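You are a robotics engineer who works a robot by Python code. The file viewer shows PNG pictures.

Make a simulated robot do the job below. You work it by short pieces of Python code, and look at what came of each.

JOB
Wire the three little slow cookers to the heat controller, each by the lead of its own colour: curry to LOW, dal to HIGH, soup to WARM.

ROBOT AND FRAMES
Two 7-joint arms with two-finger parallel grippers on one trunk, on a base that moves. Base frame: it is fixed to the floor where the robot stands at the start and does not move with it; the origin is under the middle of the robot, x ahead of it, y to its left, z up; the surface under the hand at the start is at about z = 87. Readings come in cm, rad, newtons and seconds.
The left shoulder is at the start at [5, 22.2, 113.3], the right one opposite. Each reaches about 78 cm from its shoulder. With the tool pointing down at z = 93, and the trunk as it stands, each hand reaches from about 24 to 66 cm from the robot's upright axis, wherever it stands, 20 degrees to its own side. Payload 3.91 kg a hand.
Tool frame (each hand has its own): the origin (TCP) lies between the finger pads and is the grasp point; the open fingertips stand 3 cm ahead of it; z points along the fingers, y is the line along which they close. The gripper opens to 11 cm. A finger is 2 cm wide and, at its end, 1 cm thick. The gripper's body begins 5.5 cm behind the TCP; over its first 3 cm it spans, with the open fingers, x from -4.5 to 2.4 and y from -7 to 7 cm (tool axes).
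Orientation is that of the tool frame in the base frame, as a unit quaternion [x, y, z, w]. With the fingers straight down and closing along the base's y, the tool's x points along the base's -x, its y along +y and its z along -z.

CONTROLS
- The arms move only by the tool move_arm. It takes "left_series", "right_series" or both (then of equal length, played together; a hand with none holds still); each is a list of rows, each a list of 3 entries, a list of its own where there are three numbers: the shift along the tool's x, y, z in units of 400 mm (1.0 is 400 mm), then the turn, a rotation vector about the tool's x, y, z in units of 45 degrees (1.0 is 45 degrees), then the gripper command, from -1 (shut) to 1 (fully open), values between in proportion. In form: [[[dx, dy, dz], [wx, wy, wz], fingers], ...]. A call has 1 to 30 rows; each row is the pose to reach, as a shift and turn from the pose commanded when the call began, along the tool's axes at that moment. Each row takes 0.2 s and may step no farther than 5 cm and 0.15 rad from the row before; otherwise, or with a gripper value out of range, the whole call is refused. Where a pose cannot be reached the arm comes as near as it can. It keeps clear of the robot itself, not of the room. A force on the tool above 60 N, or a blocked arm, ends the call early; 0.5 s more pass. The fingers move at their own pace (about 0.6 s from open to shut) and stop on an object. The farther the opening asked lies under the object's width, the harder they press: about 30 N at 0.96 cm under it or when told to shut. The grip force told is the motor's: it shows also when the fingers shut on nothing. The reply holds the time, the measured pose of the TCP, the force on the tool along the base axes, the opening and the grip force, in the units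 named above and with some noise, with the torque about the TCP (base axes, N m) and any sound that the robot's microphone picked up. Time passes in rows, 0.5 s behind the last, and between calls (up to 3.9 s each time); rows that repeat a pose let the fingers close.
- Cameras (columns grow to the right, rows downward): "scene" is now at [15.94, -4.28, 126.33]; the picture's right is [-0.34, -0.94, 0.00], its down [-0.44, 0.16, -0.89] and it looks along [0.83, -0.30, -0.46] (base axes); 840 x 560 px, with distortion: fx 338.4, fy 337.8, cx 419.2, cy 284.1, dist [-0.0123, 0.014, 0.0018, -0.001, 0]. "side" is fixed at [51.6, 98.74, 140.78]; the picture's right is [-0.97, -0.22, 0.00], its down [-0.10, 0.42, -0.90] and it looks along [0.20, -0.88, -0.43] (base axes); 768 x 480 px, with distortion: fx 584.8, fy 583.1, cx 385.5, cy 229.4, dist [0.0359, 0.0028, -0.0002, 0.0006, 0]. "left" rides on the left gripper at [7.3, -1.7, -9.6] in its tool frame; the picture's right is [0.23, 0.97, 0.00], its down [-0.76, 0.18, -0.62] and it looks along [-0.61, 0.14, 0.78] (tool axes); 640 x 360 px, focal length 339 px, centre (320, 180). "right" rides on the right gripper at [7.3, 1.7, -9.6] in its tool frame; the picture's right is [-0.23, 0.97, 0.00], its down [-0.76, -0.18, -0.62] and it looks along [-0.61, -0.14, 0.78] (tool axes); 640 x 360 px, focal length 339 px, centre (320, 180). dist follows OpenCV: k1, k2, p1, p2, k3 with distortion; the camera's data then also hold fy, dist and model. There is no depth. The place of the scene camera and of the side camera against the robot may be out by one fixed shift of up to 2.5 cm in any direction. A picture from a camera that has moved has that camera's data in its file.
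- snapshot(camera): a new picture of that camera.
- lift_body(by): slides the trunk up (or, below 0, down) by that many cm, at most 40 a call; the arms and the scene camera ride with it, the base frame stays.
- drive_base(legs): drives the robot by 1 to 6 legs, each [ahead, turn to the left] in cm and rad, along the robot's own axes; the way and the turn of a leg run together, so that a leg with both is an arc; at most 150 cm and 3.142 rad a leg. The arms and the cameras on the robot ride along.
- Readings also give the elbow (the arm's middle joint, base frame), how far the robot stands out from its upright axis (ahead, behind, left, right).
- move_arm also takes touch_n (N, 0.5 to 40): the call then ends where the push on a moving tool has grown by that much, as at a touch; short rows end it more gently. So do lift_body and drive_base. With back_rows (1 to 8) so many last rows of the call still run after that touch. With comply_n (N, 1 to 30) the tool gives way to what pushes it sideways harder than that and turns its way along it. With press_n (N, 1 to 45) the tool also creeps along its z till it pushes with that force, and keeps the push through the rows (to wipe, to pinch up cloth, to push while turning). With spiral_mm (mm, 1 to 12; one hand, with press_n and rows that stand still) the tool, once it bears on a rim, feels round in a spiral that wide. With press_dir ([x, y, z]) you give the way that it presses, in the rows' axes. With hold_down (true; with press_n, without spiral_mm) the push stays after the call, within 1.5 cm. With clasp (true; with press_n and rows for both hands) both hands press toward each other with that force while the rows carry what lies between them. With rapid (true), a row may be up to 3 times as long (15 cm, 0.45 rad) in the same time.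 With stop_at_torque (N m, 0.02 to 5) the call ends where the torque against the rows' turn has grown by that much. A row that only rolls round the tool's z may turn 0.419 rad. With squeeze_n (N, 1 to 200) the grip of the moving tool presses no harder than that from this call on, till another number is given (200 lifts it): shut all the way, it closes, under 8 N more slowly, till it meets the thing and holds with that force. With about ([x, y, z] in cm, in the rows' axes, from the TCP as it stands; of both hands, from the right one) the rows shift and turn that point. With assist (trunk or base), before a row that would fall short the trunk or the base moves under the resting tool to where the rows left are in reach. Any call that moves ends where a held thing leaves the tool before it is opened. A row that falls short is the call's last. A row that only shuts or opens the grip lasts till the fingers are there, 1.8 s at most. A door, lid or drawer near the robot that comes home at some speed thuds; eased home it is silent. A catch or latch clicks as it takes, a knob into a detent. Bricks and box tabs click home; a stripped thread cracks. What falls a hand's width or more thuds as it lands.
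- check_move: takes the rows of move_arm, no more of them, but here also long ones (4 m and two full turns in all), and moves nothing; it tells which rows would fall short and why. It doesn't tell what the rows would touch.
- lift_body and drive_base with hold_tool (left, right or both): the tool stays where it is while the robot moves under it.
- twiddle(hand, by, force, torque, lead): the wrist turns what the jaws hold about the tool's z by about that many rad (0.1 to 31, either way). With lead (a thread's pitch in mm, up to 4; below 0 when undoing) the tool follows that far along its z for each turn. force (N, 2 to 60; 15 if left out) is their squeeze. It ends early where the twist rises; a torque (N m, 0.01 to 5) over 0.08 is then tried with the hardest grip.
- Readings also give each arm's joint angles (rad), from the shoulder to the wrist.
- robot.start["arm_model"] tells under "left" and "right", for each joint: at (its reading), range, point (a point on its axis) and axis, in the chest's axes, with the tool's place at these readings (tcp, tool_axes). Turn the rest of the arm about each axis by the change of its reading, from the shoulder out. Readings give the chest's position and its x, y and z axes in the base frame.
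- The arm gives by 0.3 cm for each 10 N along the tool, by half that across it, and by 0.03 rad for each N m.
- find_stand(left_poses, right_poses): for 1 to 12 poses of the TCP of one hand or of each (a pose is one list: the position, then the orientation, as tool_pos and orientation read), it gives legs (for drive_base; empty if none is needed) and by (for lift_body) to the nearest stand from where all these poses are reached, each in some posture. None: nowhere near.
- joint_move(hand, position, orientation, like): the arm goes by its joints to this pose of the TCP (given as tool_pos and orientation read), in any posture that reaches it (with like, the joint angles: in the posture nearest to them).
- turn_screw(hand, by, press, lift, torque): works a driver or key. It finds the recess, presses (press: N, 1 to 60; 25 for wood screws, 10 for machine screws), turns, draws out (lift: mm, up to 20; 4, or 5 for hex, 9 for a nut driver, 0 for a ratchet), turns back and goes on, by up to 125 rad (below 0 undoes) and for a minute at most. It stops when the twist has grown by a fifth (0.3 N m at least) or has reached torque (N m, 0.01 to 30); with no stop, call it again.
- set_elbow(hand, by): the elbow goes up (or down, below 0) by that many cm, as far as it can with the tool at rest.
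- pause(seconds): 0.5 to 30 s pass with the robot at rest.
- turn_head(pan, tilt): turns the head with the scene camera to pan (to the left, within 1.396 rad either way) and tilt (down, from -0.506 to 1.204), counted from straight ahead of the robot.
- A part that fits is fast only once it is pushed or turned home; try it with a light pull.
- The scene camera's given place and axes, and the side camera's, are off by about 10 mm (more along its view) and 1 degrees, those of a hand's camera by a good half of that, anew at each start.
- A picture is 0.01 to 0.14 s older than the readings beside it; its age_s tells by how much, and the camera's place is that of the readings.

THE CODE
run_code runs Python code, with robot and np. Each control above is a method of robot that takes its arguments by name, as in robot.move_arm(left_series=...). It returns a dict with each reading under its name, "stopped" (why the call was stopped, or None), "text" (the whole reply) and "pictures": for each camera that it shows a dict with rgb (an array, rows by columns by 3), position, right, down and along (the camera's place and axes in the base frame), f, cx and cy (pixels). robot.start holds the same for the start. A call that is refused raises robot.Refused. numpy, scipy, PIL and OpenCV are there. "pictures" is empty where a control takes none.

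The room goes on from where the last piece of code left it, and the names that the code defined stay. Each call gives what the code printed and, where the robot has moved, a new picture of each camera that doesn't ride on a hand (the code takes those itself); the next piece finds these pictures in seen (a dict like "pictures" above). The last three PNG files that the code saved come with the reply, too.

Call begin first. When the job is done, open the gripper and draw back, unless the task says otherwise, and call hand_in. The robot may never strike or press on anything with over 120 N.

Request:
begin()

```text
The code runs in /workdir/runs/start0.
time_s: 0.0
left_tool_pos: [41.66, 13.65, 124.11]
left_orientation: [-0.001, 1.0, 0.0, 0.0]
left_contact_force: [-0.6, 0.4, 0.2]
left_wrist_torque: [-0.02, -0.03, 0.01]
left_width: 10.98
left_grasp_force: 0.1
left_joint angles: [2.229, 0.487, -1.529, 1.356, -1.037, 2.011, -2.135]
left_elbow: [26.4, 34.33, 130.2]
right_tool_pos: [36.5, -28.75, 125.3]
right_orientation: [0.0, 1.0, 0.0, 0.0]
right_contact_force: [0.4, -0.3, 0.1]
right_wrist_torque: [-0.02, 0.03, 0.02]
right_width: 11.01
right_grasp_force: 0.0
right_joint angles: [-0.239, 2.416, 0.709, 1.548, -0.728, 1.829, -2.632]
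right_elbow: [12.08, -40.91, 135.48]
trunk travel left (down, up): [-37.5, 10.7]
robot x, y, heading: [-0.2, 0.11, -0.003]
stands out: [46.4, 29.3, 40.7, 48.4]
chest position: [-0.12, -0.06, 113.34]
chest axes: [[1.0, 0.0, 0.0], [0.0, 1.0, 0.0], [0.0, 0.0, 1.0]]
head pan, tilt: [-0.344, 0.482]
at 0 s; pictures: scene, side
```

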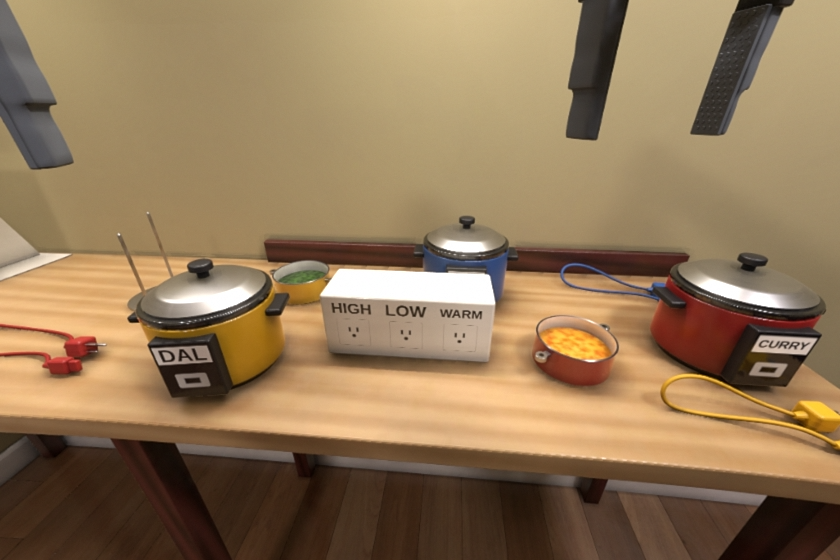

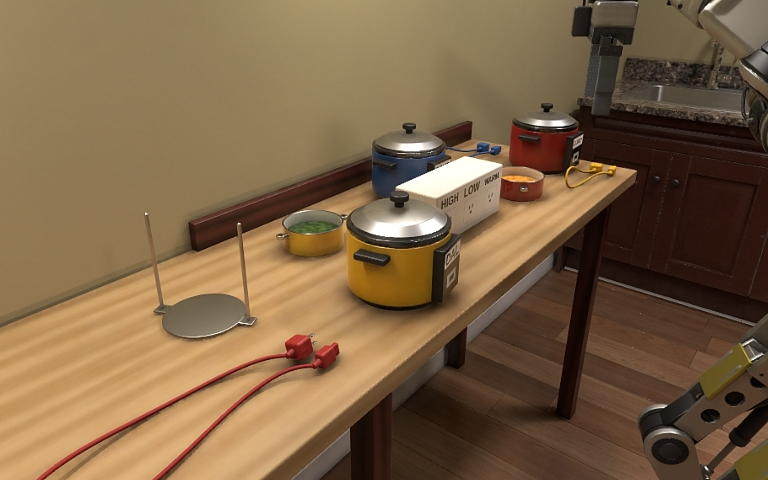

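```python
import numpy as np, cv2, json
from PIL import Image
print(robot.start.keys())
print(robot.start["arm_model"])
for k,v in robot.start["pictures"].items():
    print(k,{a:b for a,b in v.items() if a!='rgb'})
def save(p,name,scale=1,crop=None):
    im=p['rgb'] if isinstance(p,dict) else p
    if crop is not None:
        x0,y0,x1,y1=crop; im=im[y0:y1,x0:x1]
    if scale!=1: im=cv2.resize(im,None,fx=scale,fy=scale,interpolation=cv2.INTER_CUBIC)
    Image.fromarray(im).save(name)
S0=robot.start["pictures"]
save(S0['scene'],'s0.png',2)
save(S0['side'],'s1.png',2)
print([m for m in dir(robot) if not m.startswith('_')])
```

```text
dict_keys(['stopped', 'text', 'time_s', 'left_tool_pos', 'left_orientation', 'left_contact_force', 'left_wrist_torque', 'left_width', 'left_grasp_force', 'left_joint angles', 'left_elbow', 'right_tool_pos', 'right_orientation', 'right_contact_force', 'right_wrist_torque', 'right_width', 'right_grasp_force', 'right_joint angles', 'right_elbow', 'trunk travel left (down, up)', 'robot x, y, heading', 'stands out', 'chest position', 'chest axes', 'head pan, tilt', 'pictures', 'arm_model'])
{'left': {'at': [2.22896, 0.48607, -1.52943, 1.35664, -1.0369, 2.00992, -2.13489], 'range': [[-1.15192, 2.96706], [-0.40143, 2.56563], [-2.56563, 2.56563], [0.03491, 2.51327], [-2.86234, 2.86234], [-2.00713, 2.00713], [-3.00197, 3.00197]], 'point': [[5.0, 15.78, 0.0], [5.0, 22.22, 0.0], [11.24, 26.4, 4.83], [26.5, 34.36, 16.73], [32.19, 28.61, 21.58], [41.69, 13.65, 29.92], [41.69, 13.65, 24.42]], 'axis': [[0.0, -1.0, 0.0], [-0.6117, 0.0, 0.7911], [-0.6994, -0.4672, -0.5408], [0.6264, -0.0365, -0.7786], [-0.4849, 0.7639, -0.4259], [0.8442, 0.5361, 0.0004], [-0.0008, 0.0005, 1.0]], 'slides': [False, False, False, False, False, False, False], 'tcp': [41.7, 13.64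, 10.92], 'tool_axes': [[-1.0, -0.0016, -0.0008], [-0.0016, 1.0, -0.0005], [0.0008, -0.0005, -1.0]]}, 'right': {'at': [-0.23981, 2.41623, 0.70808, 1.54811, -0.72833, 1.82893, -2.63213], 'range': [[-1.15192, 2.96706], [-0.40143, 2.56563], [-2.56563, 2.56563], [0.03491, 2.51327], [-2.86234, 2.86234], [-2.00713, 2.00713], [-3.00197, 3.00197]], 'point': [[5.0, -15.78, 0.0], [5.0, -22.22, 0.0], [6.59, -28.15, 6.49], [11.97, -40.99, 22.11], [20.07, -38.0, 25.9], [36.6, -28.76, 30.9], [36.6, -28.76, 25.4]], 'axis': [[0.0, -1.0, 0.0], [-0.9714, 0.0, 0.2374], [0.1777, -0.6634, 0.7269], [-0.5121, 0.5684, 0.6439], [0.8441, 0.4715, 0.2552], [-0.4877, 0.873, 0.0004], [-0.0002, 0.0003, -1.0]], 'slides': [False, False, False, False, False, False, False], 'tcp': [36.59, -28.76, 11.9], 'tool_axes': [[-1.0, -0.0001, 0.0002], [-0.0001, 1.0, 0.0003], [-0.0002, 0.0003, -1.0]]}}
scene {'position': array([ 15.94,  -4.28, 126.33]), 'right': array([-0.3373, -0.9414,  0.    ]), 'down': array([-0.4366,  0.1564, -0.8859]), 'along': array([ 0.834 , -0.2988, -0.4638]), 'f': 338.4, 'cx': 419.2, 'cy': 284.1, 'fy': 337.8, 'dist': array([-0.0123,  0.014 ,  0.0018, -0.001 ,  0.    ]), 'model': 'radial', 'age_s': 0.031}
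right {'position': array([ 29.2 , -27.05, 134.81]), 'right': array([2.265e-01, 9.741e-01, 1.000e-04]), 'down': array([ 0.7618, -0.1772,  0.6231]), 'along': array([ 0.607 , -0.1411, -0.7821]), 'f': 338.6, 'cx': 320.0, 'cy': 180.0, 'age_s': 0.046}
left {'position': array([ 34.48,  11.98, 133.88]), 'right': array([-0.2308,  0.973 , -0.0015]), 'down': array([0.7606, 0.1813, 0.6234]), 'along': array([ 0.6068,  0.1428, -0.7819]), 'f': 338.6, 'cx': 320.0, 'cy': 180.0, 'age_s': 0.041}
side {'position': array([ 51.6 ,  98.74, 140.78]), 'right': array([-0.9749, -0.2226,  0.    ]), 'down': array([-0.0951,  0.4167, -0.9041]), 'along': array([ 0.2013, -0.8814, -0.4274]), 'f': 584.8, 'cx': 385.5, 'cy': 229.4, 'fy': 583.1, 'dist': array([ 0.0359,  0.0028, -0.0002,  0.0006,  0.    ]), 'model': 'radial', 'age_s': 0.065}
['Refused', 'start']
at 0 s; pictures: s0.png, s1.png
```

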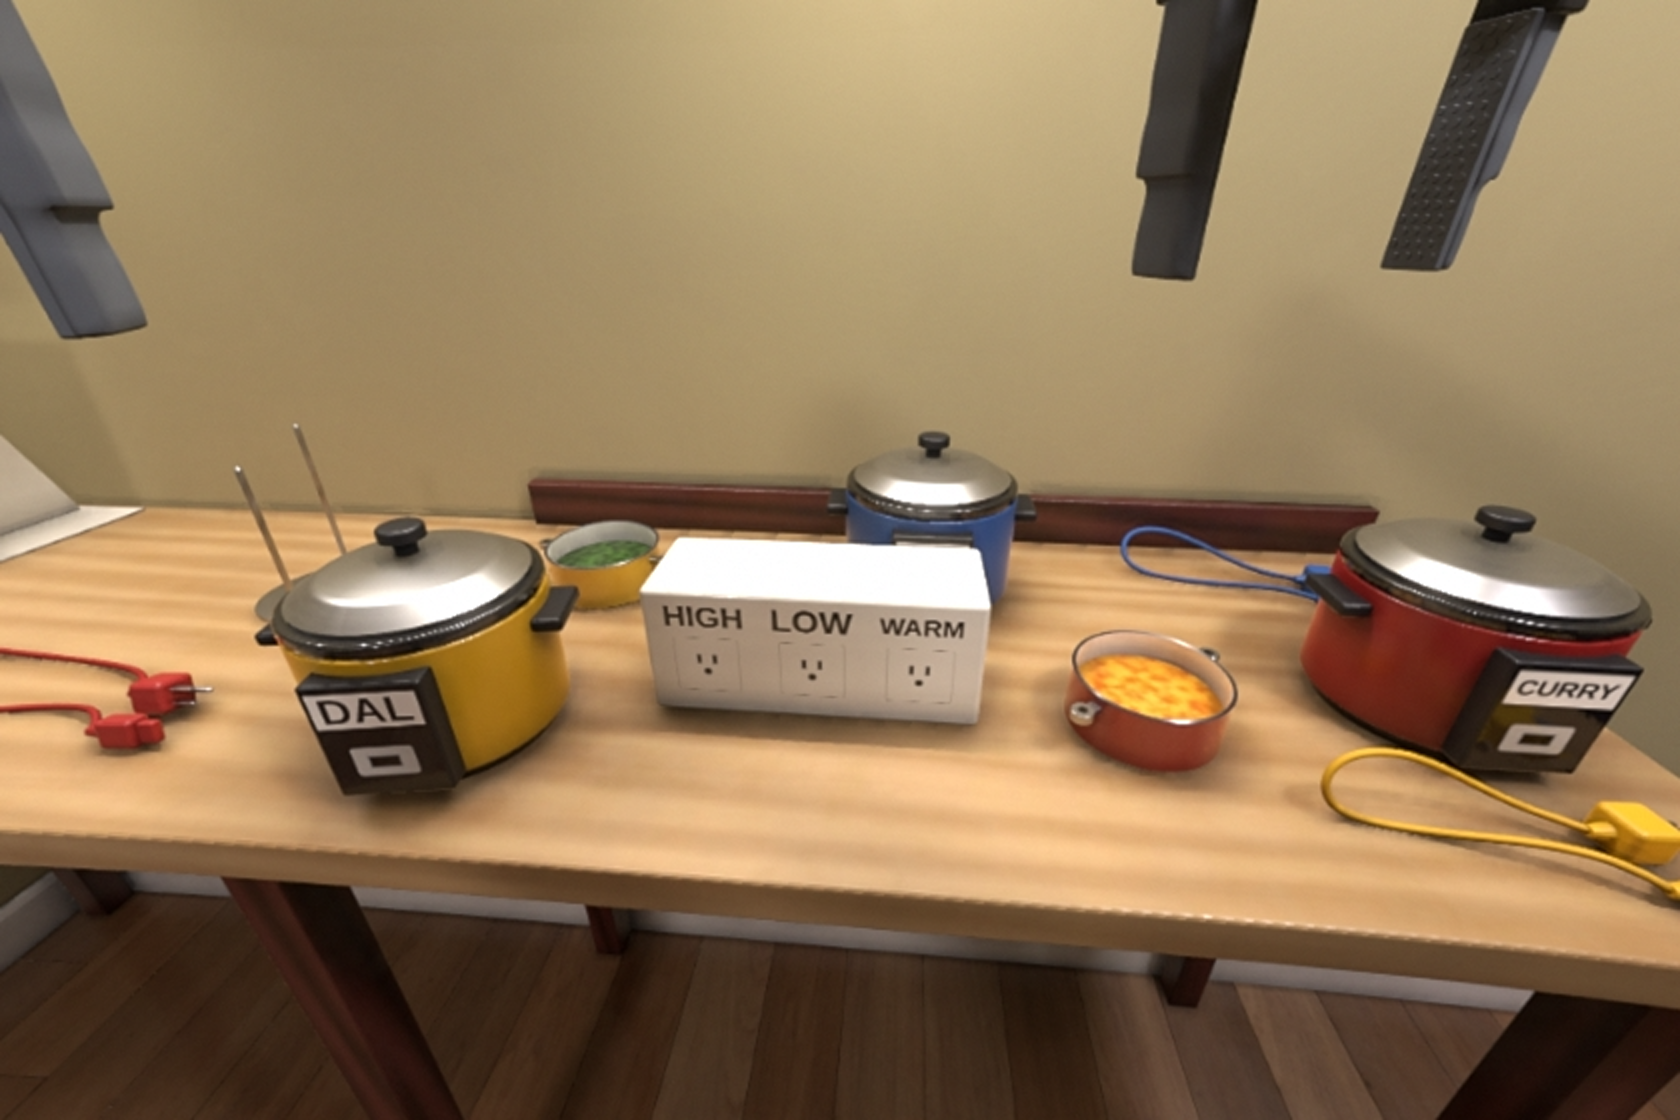

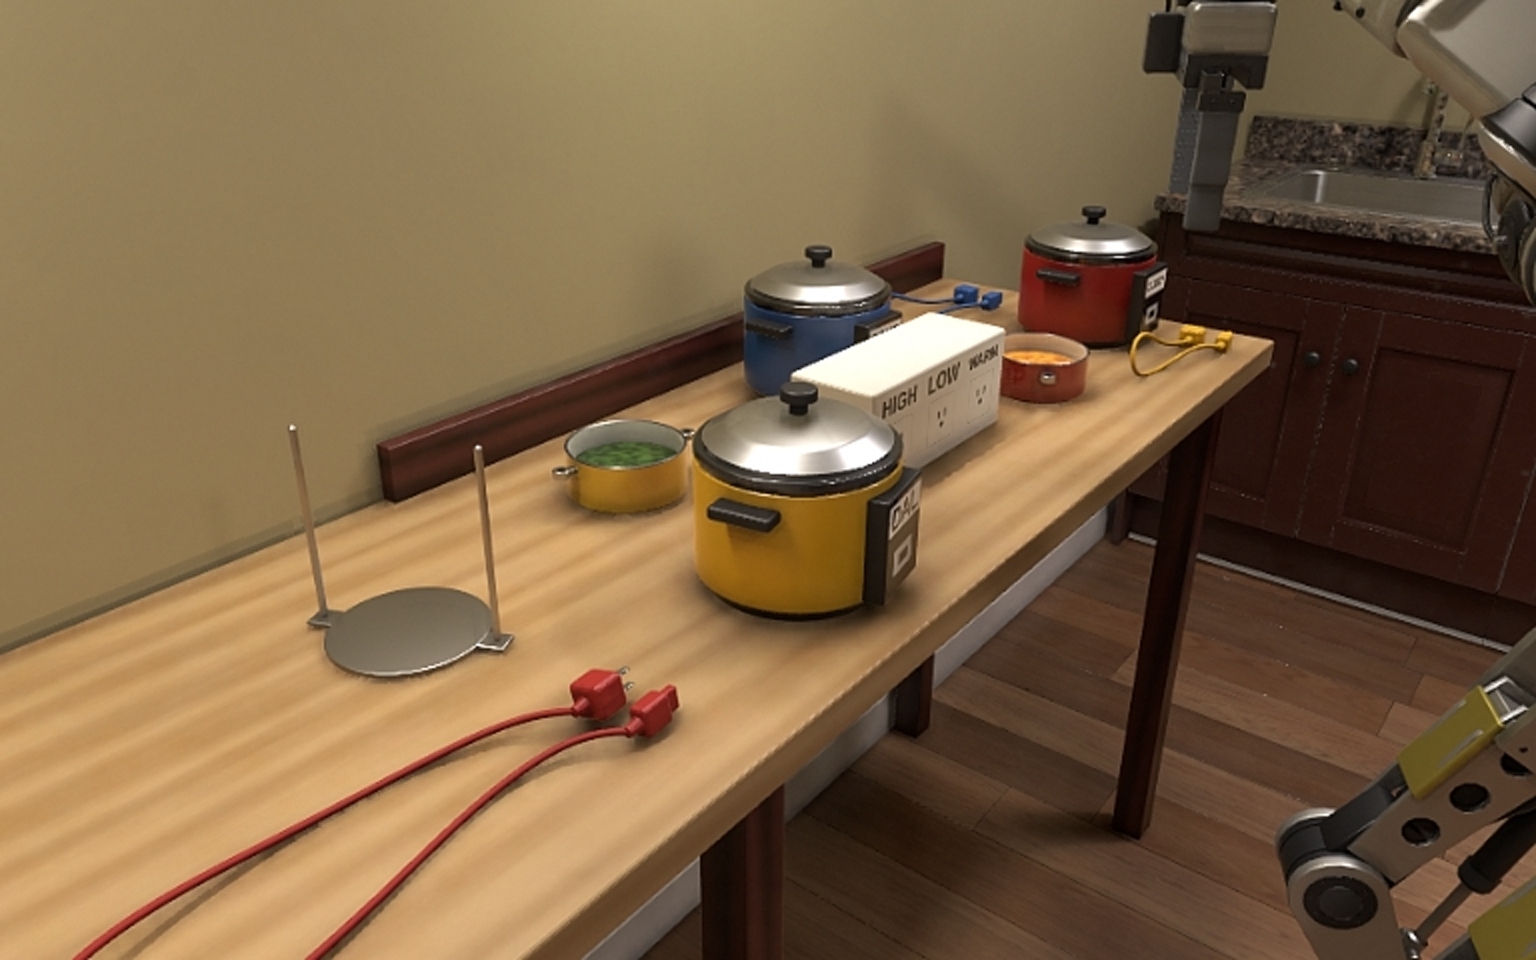

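```python
from scipy.spatial.transform import Rotation as Rot
np.set_printoptions(precision=3,suppress=True,linewidth=160)
def Kmat(p): return np.array([[p['f'],0,p['cx']],[0,p.get('fy',p['f']),p['cy']],[0,0,1.]])
def ray(p,u,v):
    if 'dist' in p:
        x,y=cv2.undistortPoints(np.array([[[u,v]]],float),Kmat(p),np.array(p['dist'],float))[0,0]
    else:
        x,y=(u-p['cx'])/p['f'],(v-p['cy'])/p['f']
    d=x*np.array(p['right'])+y*np.array(p['down'])+np.array(p['along'])
    return np.array(p['position'],float),d/np.linalg.norm(d)
def onz(p,u,v,z):
    o,d=ray(p,u,v); return o+d*(z-o[2])/d[2]
def proj(p,P):
    P=np.atleast_2d(np.array(P,float))-p['position']
    c=np.stack([P@p['right'],P@p['down'],P@p['along']],1)
    uv,_=cv2.projectPoints(c,np.zeros(3),np.zeros(3),Kmat(p),np.array(p.get('dist',np.zeros(5)),float))
    return uv[:,0].squeeze()
def tri(obs):
    A=np.zeros((3,3));b=np.zeros(3)
    rs=[ray(*o) for o in obs]
    for o,d in rs:
        M=np.eye(3)-np.outer(d,d);A+=M;b+=M@o
    P=np.linalg.solve(A,b)
    return P,[round(float(np.linalg.norm((np.eye(3)-np.outer(d,d))@(P-o))),2) for o,d in rs]
def snap(cam):
    r=robot.snapshot(camera=cam); return r['pictures'][cam]
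r=robot.turn_head(pan=0.6,tilt=0.6); print(r['text']); print(r['pictures'].keys())
A1=snap('scene'); save(A1,'a1.png',2)
r=robot.turn_head(pan=-0.9,tilt=0.6)
A2=snap('scene'); save(A2,'a2.png',2)
Image.fromarray(np.vstack([S0['left']['rgb'],S0['right']['rgb']])).resize((1280,1440)).save('a3.png')
```

```text
time_s: 1.6
left_tool_pos: [41.66, 13.65, 124.11]
left_orientation: [-0.001, 1.0, 0.0, 0.0]
left_contact_force: [-0.1, -0.1, -0.2]
left_wrist_torque: [0.01, -0.01, -0.01]
left_width: 10.98
left_grasp_force: 0.0
left_joint angles: [2.229, 0.487, -1.529, 1.356, -1.037, 2.011, -2.135]
left_elbow: [26.4, 34.33, 130.2]
right_tool_pos: [36.5, -28.75, 125.3]
right_orientation: [0.0, 1.0, 0.0, 0.0]
right_contact_force: [-0.2, -0.1, 0.8]
right_wrist_torque: [-0.01, -0.01, -0.03]
right_width: 11.01
right_grasp_force: 0.1
right_joint angles: [-0.239, 2.416, 0.709, 1.548, -0.728, 1.829, -2.632]
right_elbow: [12.08, -40.91, 135.48]
trunk travel left (down, up): [-37.5, 10.7]
robot x, y, heading: [-0.2, 0.11, -0.003]
stands out: [46.4, 29.3, 40.7, 48.4]
chest position: [-0.12, -0.06, 113.34]
chest axes: [[1.0, 0.0, 0.0], [0.0, 1.0, 0.0], [0.0, 0.0, 1.0]]
head pan, tilt: [0.6, 0.599]
dict_keys([])
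at 4 s; pictures: scene, side, a1.png, a2.png, a3.png
```

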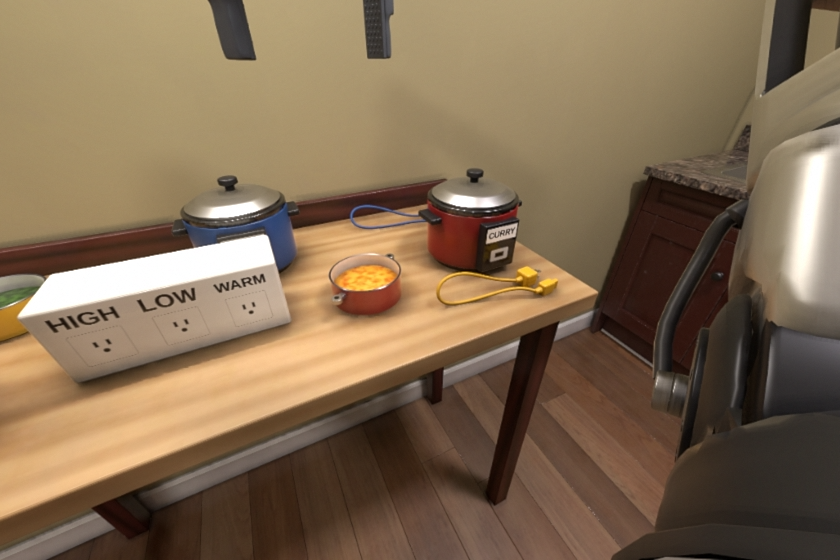

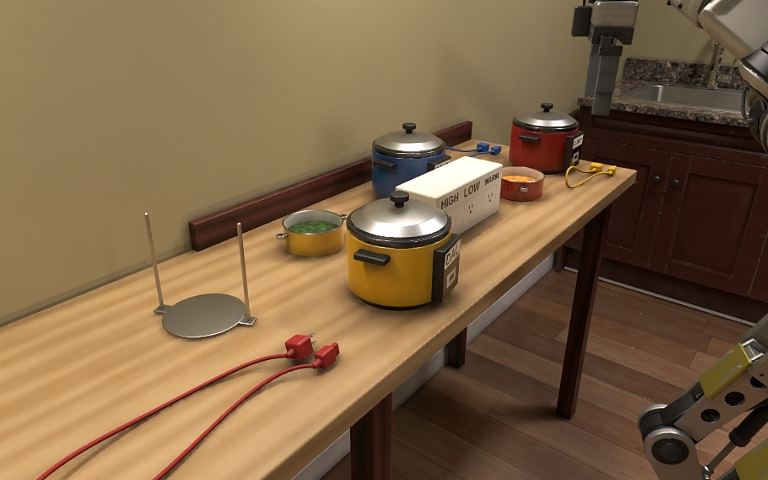

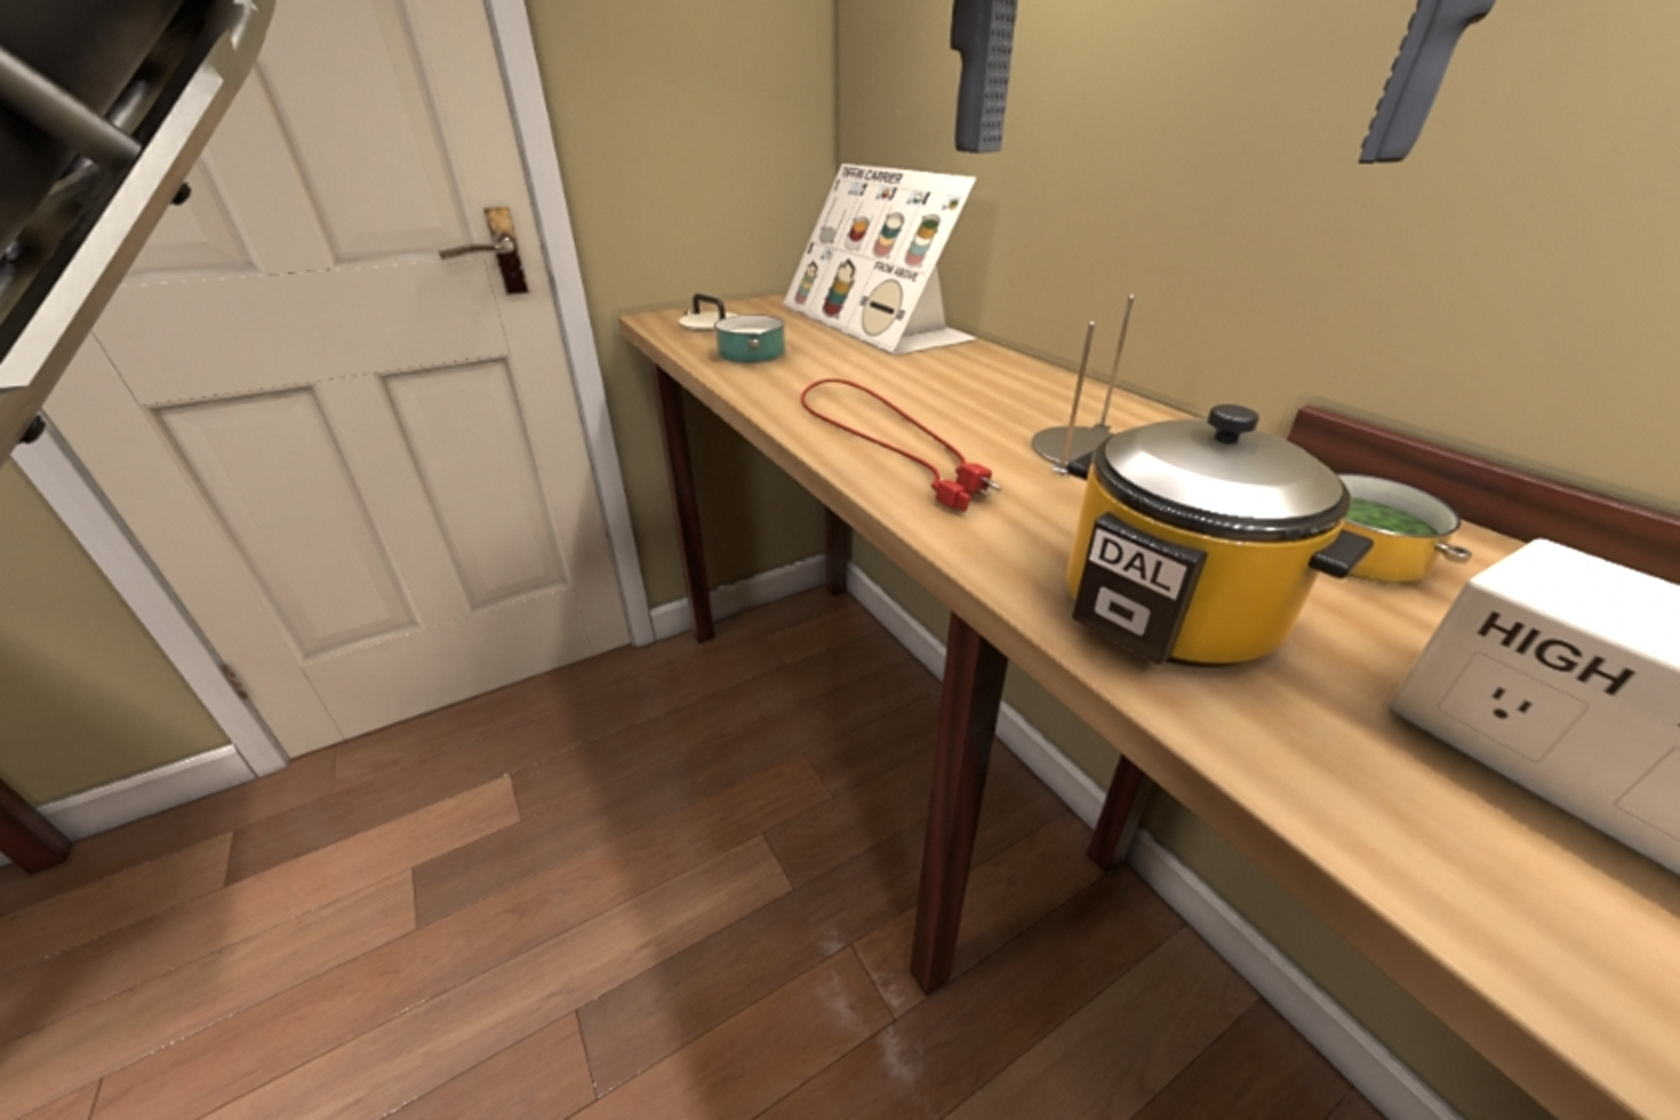

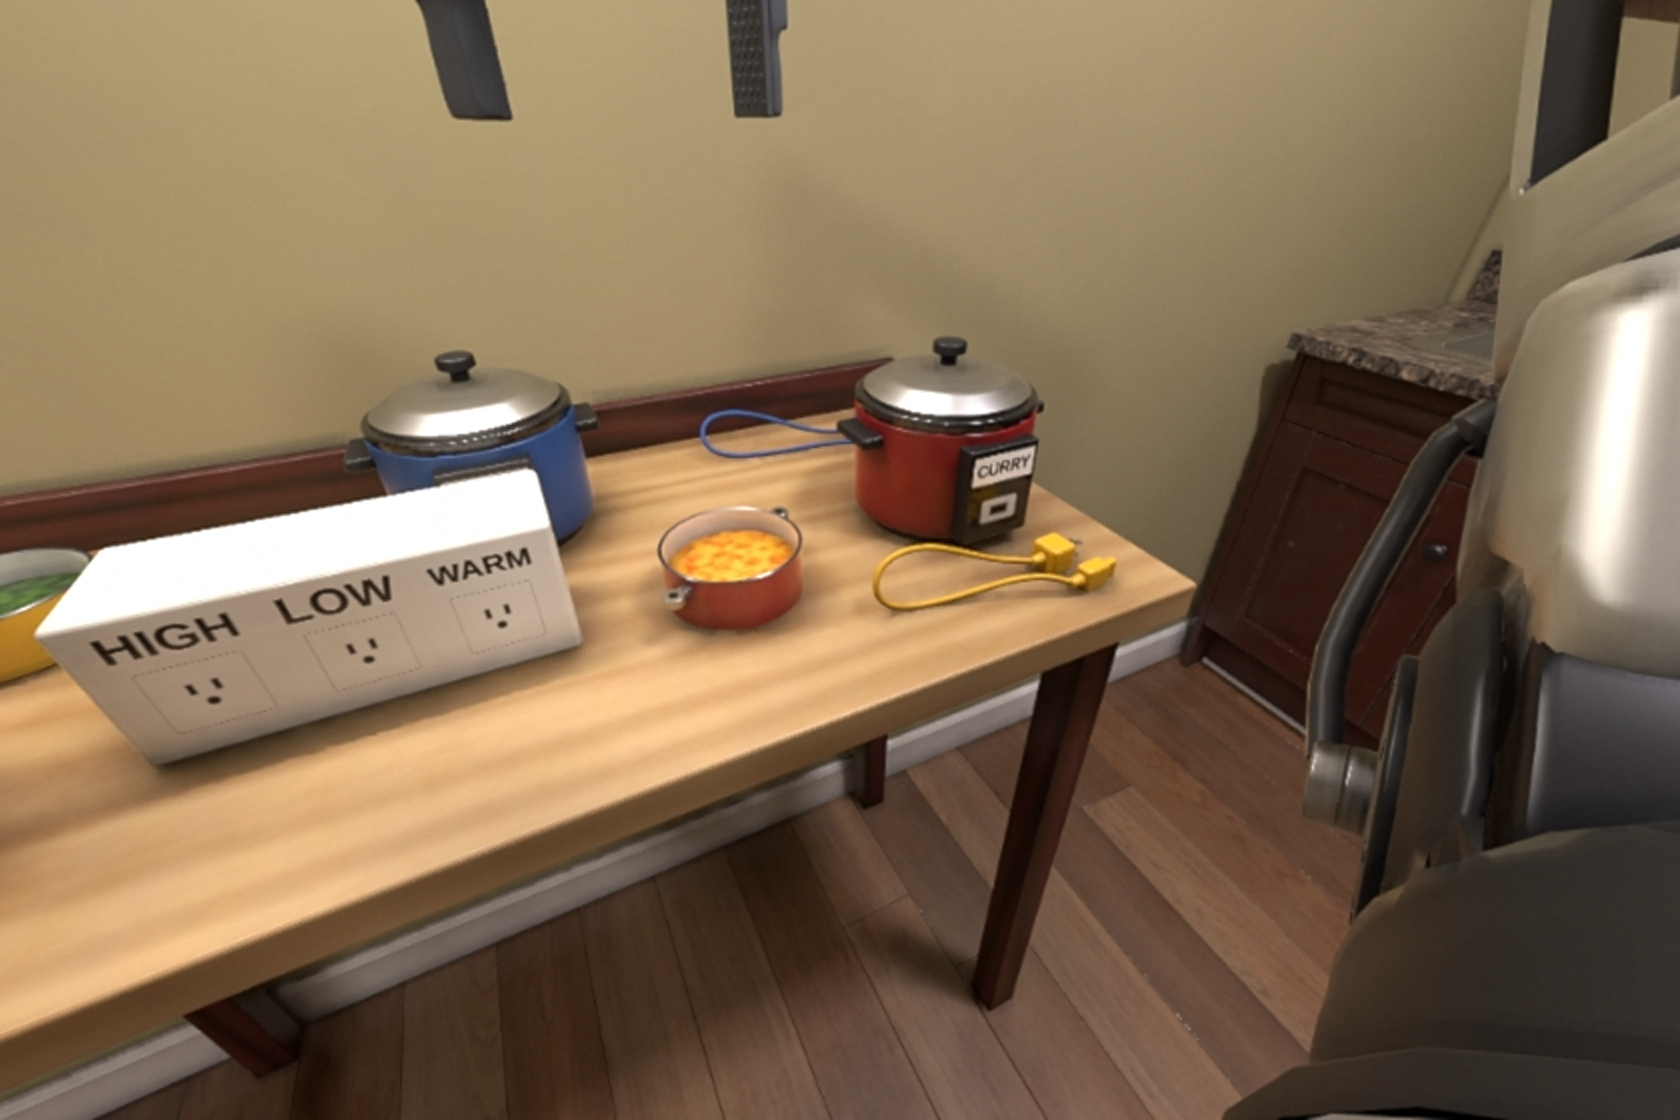

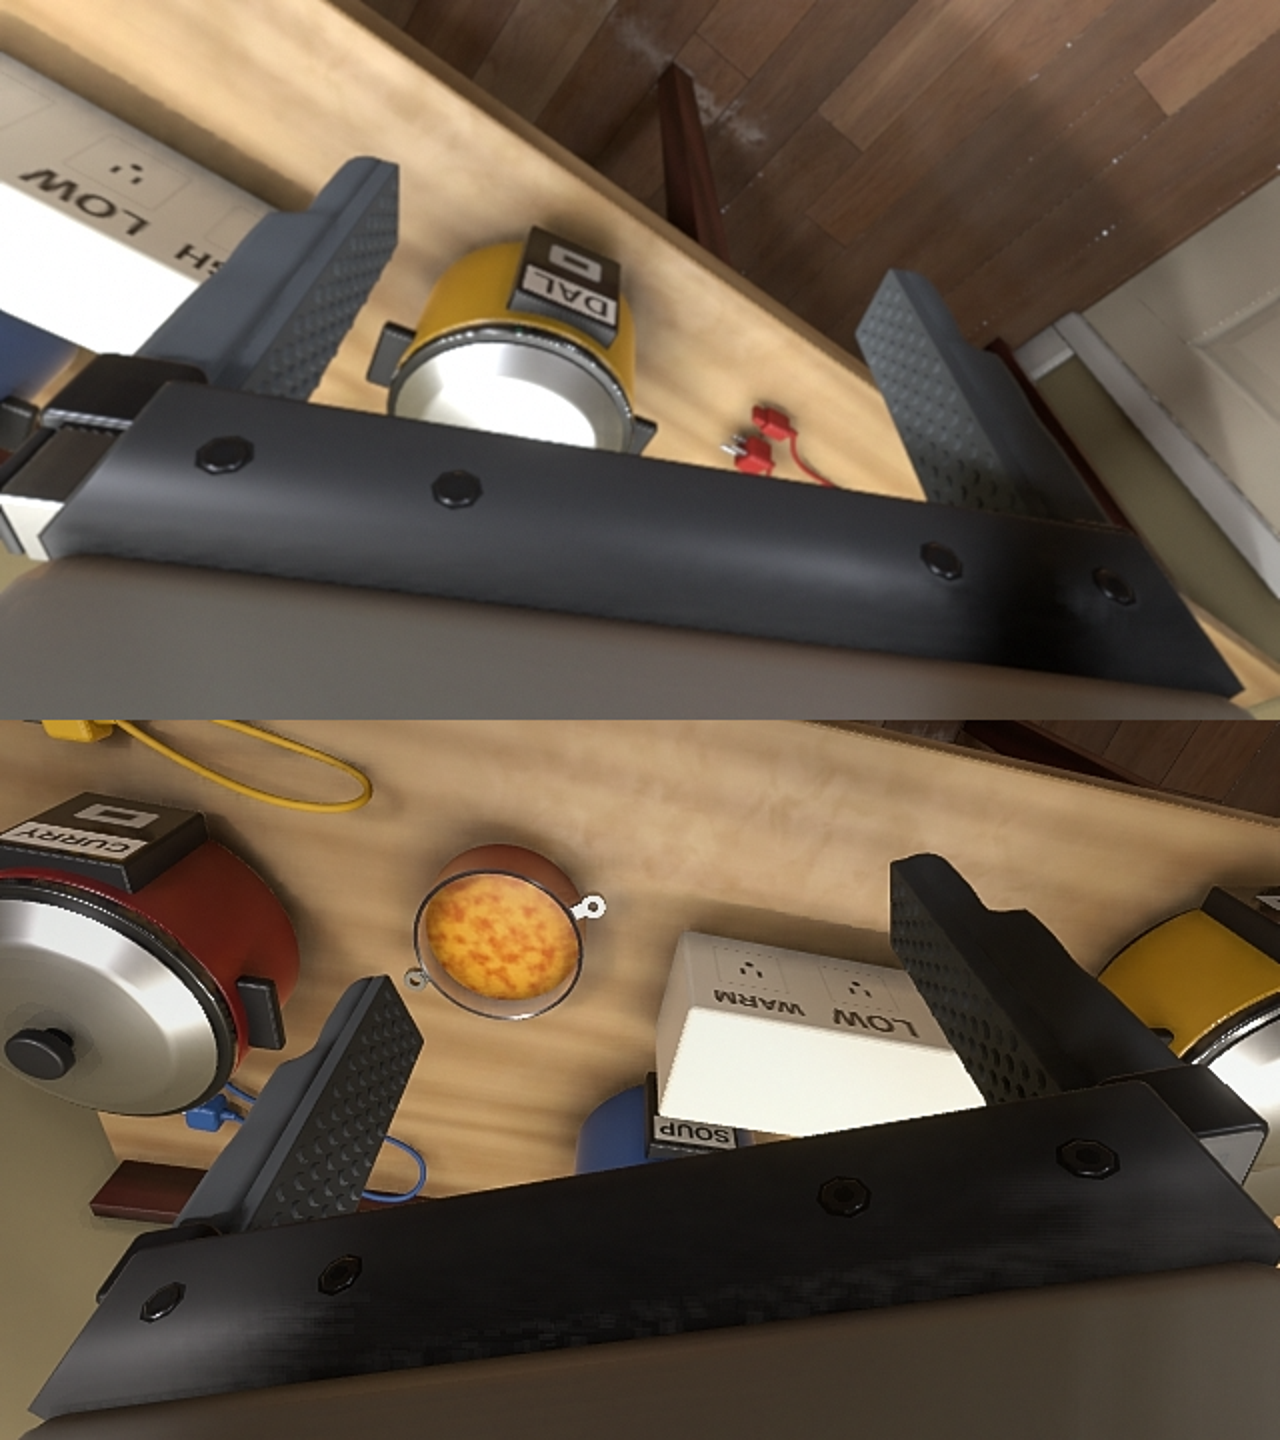

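```python
sc=S0['scene'];sd=S0['side'];Lh=S0['left'];Rh=S0['right']
def show(n,p,u,v,z=87): print(n,onz(p,u,v,z))
# triangulate
print('dal knob',tri([(sc,200,264),(sd,399,195.5),(A1,616.5,207)]))
print('soup knob',tri([(sc,466.5,218),(sd,409,125),(A2,227.5,179)]))
print('curry knob',tri([(sc,752.5,258),(sd,547,105),(A2,474.5,171.5),(Rh,20,167)]))
print('HIGH gnd',tri([(sc,354,335),(A1,750,356.5),(A2,107,349.5)]))
print('LOW gnd',tri([(sc,405.5,338.5),(A2,184,329.5),(sd,471,212),(Lh,67,84),(Rh,426.5,132.5)]))
print('WARM gnd',tri([(sc,459.5,341.5),(A2,251,312),(sd,490,201),(Rh,373.5,122.5)]))
print('dal inlet',tri([(sc,192.5,381),(sd,451.5,277),(A1,560.5,305),(Lh,288,131)]))
print('curry inlet',tri([(sc,768,370),(sd,576,157),(A2,499,254.5),(Rh,57,48)]))
print('ctrl top FR',tri([(sc,495,305),(sd,502,165),(Rh,345,143)]))
print('ctrl top BR',tri([(sc,489,274),(sd,468,156.5),(Rh,330,198)]))
print('ctrl top FL',tri([(sc,320,296),(sd,437,199),(A2,18,318)]))
print('ctrl top BL',tri([(sc,339,269),(sd,395,188),(A2,49,274)]))
print('ctrl bot FR',tri([(sc,489,361),(sd,499,210),(Rh,341,106),(A2,291,322)]))
print('table corner',tri([(sd,637,171),(A2,598,292)]))
for n,p,u,v in [('edge',sc,0,416),('edge',sc,420,445),('edge',sc,839,485),('edgecorner',A2,598,292),('far left corner',A1,309,158),('back',sc,140,256),('back',sc,600,274),
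  ('red plug',sd,299,352),('red conn',sd,327,360),('red loop',A1,410,191),('yel plug',A2,527,281),('yel conn',A2,547,290),('yel loop',A2,438,292),('blue plug',sd,482,150),('blue conn',sd,495,152),('blue loop',sc,561,275),('redbowl',A2,368,298),('yel bowl',sd,314,245),('stand',sd,204,315)]:
    show(n,p,u,v)
```

```text
dal knob (array([ 69.684,  10.387, 105.544]), [0.52, 1.08, 1.01])
soup knob (array([ 76.843, -36.075, 105.292]), [0.89, 1.61, 0.8])
curry knob (array([ 43.531, -65.932, 105.102]), [1.72, 2.0, 1.54, 1.34])
HIGH gnd (array([58.4  , -9.102, 95.899]), [0.03, 0.05, 0.05])
LOW gnd (array([ 59.42 , -17.016,  91.43 ]), [0.96, 1.23, 0.65, 0.72, 1.48])
WARM gnd (array([ 55.671, -25.037,  91.514]), [0.95, 1.16, 1.07, 1.25])
dal inlet (array([59.855, 13.009, 92.293]), [0.51, 0.66, 1.14, 0.57])
curry inlet (array([ 34.857, -63.481,  91.557]), [1.55, 1.66, 1.23, 1.15])
ctrl top FR (array([ 53.585, -29.646,  98.194]), [1.39, 0.79, 1.03])
ctrl top BR (array([ 61.802, -33.314,  98.766]), [1.7, 1.0, 0.9])
ctrl top FL (array([65.518, -4.8  , 99.189]), [0.55, 1.1, 0.7])
ctrl top BL (array([74.588, -8.991, 99.277]), [0.62, 1.27, 0.85])
ctrl bot FR (array([ 53.664, -29.574,  87.659]), [1.1, 1.12, 1.07, 1.0])
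table corner (array([ 17.095, -76.145,  83.649]), [1.08, 1.08])
edge [68.876 40.047 87.   ]
edge [ 43.71  -14.352  87.   ]
edge [ 22.875 -58.744  87.   ]
edgecorner [ 17.382 -72.214  87.   ]
far left corner [113.916 134.033  87.   ]
back [132.126  42.68   87.   ]
back [ 75.947 -77.096  87.   ]
red plug [79.948 32.411 87.   ]
red conn [75.299 33.298 87.   ]
red loop [103.593  71.86   87.   ]
yel plug [ 29.682 -67.26   87.   ]
yel conn [ 25.339 -66.715  87.   ]
yel loop [ 41.49  -53.014  87.   ]
blue plug [ 61.08  -73.389  87.   ]
blue conn [ 57.155 -72.248  87.   ]
blue loop [ 78.941 -66.8    87.   ]
redbowl [ 50.614 -43.319  87.   ]
yel bowl [89.461 -1.661 87.   ]
stand [98.58  26.512 87.   ]
at 4 s; pictures: none, as the robot has not moved
```

```python
TH=np.radians(-25.0)
U=np.array([np.cos(TH),np.sin(TH),0]);V=np.array([-np.sin(TH),np.cos(TH),0]);Z=np.array([0,0,1.])
RT=np.stack([U,V,Z],1)
def W(u,v=None,z=None):
    return RT@(np.array(u,float) if v is None else np.array([u,v,z],float))
def T(P): return np.array(P,float)@RT
ST={}
def upd(r):
    for k,v in r.items():
        if k not in('pictures',): ST[k]=v
    return r
def pose(h): return np.array(ST[h+'_tool_pos'],float),Rot.from_quat(ST[h+'_orientation']).as_matrix()
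def snap(cam):
    r=upd(robot.snapshot(camera=cam)); p=r['pictures'][cam]
    if cam in('left','right'): p['tool']=pose(cam)
    return p
def ori(yaw,pitch,roll=0):
    # yaw: deg from table U (ccw), pitch: deg below horizontal; camera on top
    a=np.radians(yaw);t=np.radians(pitch)
    f=np.cos(a)*U+np.sin(a)*V
    z=np.cos(t)*f-np.sin(t)*Z; x=np.sin(t)*f+np.cos(t)*Z
    R=np.stack([x,np.cross(z,x),z],1)
    return R@Rot.from_euler('z',roll,degrees=True).as_matrix()
def quat(R): return Rot.from_matrix(R).as_quat().tolist()
def ypr(R):
    z=T(R[:,2]);y=T(R[:,1])
    yaw=np.degrees(np.arctan2(y[0],-y[1]))
    f=np.array([np.cos(np.radians(yaw)),np.sin(np.radians(yaw)),0])
    return np.round([yaw,np.degrees(np.arctan2(-z[2],z@f)),np.degrees(np.arcsin(y[2]))],1)
def st(h=None):
    for k in ([h] if h else ['left','right']):
        p,R=pose(k)
        print(k,'uvz',T(p).round(2),'ypr',ypr(R),'F',T(ST[k+'_contact_force']).round(1),'Tq',T(ST[k+'_wrist_torque']).round(2),'w',ST[k+'_width'],'g',ST[k+'_grasp_force'],'q',np.round(ST[k+'_joint angles'],2),'elb',T(ST[k+'_elbow']).round(0))
    if not h:
        b=ST['robot x, y, heading'];print('base uv',T([b[0],b[1],0])[:2].round(1),'hd',round(np.degrees(b[2]-TH),1),'chest z',ST['chest position'][2],'out',ST['stands out'],'t',ST['time_s'])
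GR={'left':1.0,'right':1.0}
def gcmd(w): return float(np.clip(w/11*2-1,-1,1))
def mkrows(h,wps,step=3.0,astep=0.12,grip=None,ref=None):
    p0,R0=ref if ref is not None else pose(h)
    g=GR[h] if grip is None else grip
    rows=[];pa,Ra=p0,R0
    for pb,Rb in wps:
        if Rb is None: Rb=Ra
        pb=np.array(pb,float)
        rv=Rot.from_matrix(Ra.T@Rb).as_rotvec()
        n=max(1,int(np.ceil(max(np.linalg.norm(pb-pa)/step,np.linalg.norm(rv)/astep))))
        for i in range(1,n+1):
            p=pa+(pb-pa)*i/n;R=Ra@Rot.from_rotvec(rv*i/n).as_matrix()
            rows.append((p,R,g))
        pa,Ra=pb,Rb
    return rows
def rel(rows,ref):
    p0,R0=ref
    return [[(R0.T@(p-p0)/40).tolist(),(Rot.from_matrix(R0.T@R).as_rotvec()/(np.pi/4)).tolist(),float(g)] for p,R,g in rows]
def extra(r):
    return [l for l in r['text'].split('\n') if not any(l.startswith(k) for k in ('time_s','left_','right_','trunk travel','robot x','stands out','chest ','head pan'))]
def go(h,wps,step=3.0,astep=0.12,grip=None,quiet=False,**kw):
    if grip is not None: GR[h]=grip
    rows=mkrows(h,wps,step,astep)
    ref=pose(h)
    while rows:
        ch,rows=rows[:30],rows[30:]
        r=upd(robot.move_arm(**{h+'_series':rel(ch,ref)},**kw))
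        ref=ch[-1][:2]
        e=extra(r)
        if e or r['stopped']: print('>>',r['stopped'],e)
        if r['stopped']: break
    if not quiet: st(h)
    return r
def chk(h,wps):
    rows=mkrows(h,wps,1000,1.5)
    r=robot.check_move(**{h+'_series':rel(rows,pose(h))}); print(r['text']); return r
r=upd(robot.drive_base(legs=[[0,-0.436]])); print(extra(r),r['stopped'])
r=upd(robot.turn_head(pan=0,tilt=0.65))
st()
B1=snap('scene');save(B1,'b1.png',2)
```

```text
[] None
left uvz [ 41.65  14.11 124.21] ypr [-179.2   89.9   -0.1] F [ 0.1  0.  -1.3] Tq [ 0.01 -0.02 -0.01] w 10.98 g 0.0 q [ 2.23  0.48 -1.53  1.36 -1.04  2.01 -2.13] elb [ 26.  35. 130.]
right uvz [ 36.85 -28.35 125.14] ypr [-179.3   89.9   -0. ] F [ 0.2  0.2 -0.5] Tq [ 0.01 -0.02 -0.01] w 11.01 g 0.0 q [-0.24  2.42  0.71  1.55 -0.73  1.83 -2.63] elb [ 12. -41. 135.]
base uv [-0.1 -0.3] hd 0.7 chest z 113.34 out [46.4, 29.3, 40.7, 48.4] t 7.0
at 7 s; pictures: scene, side, b1.png
```

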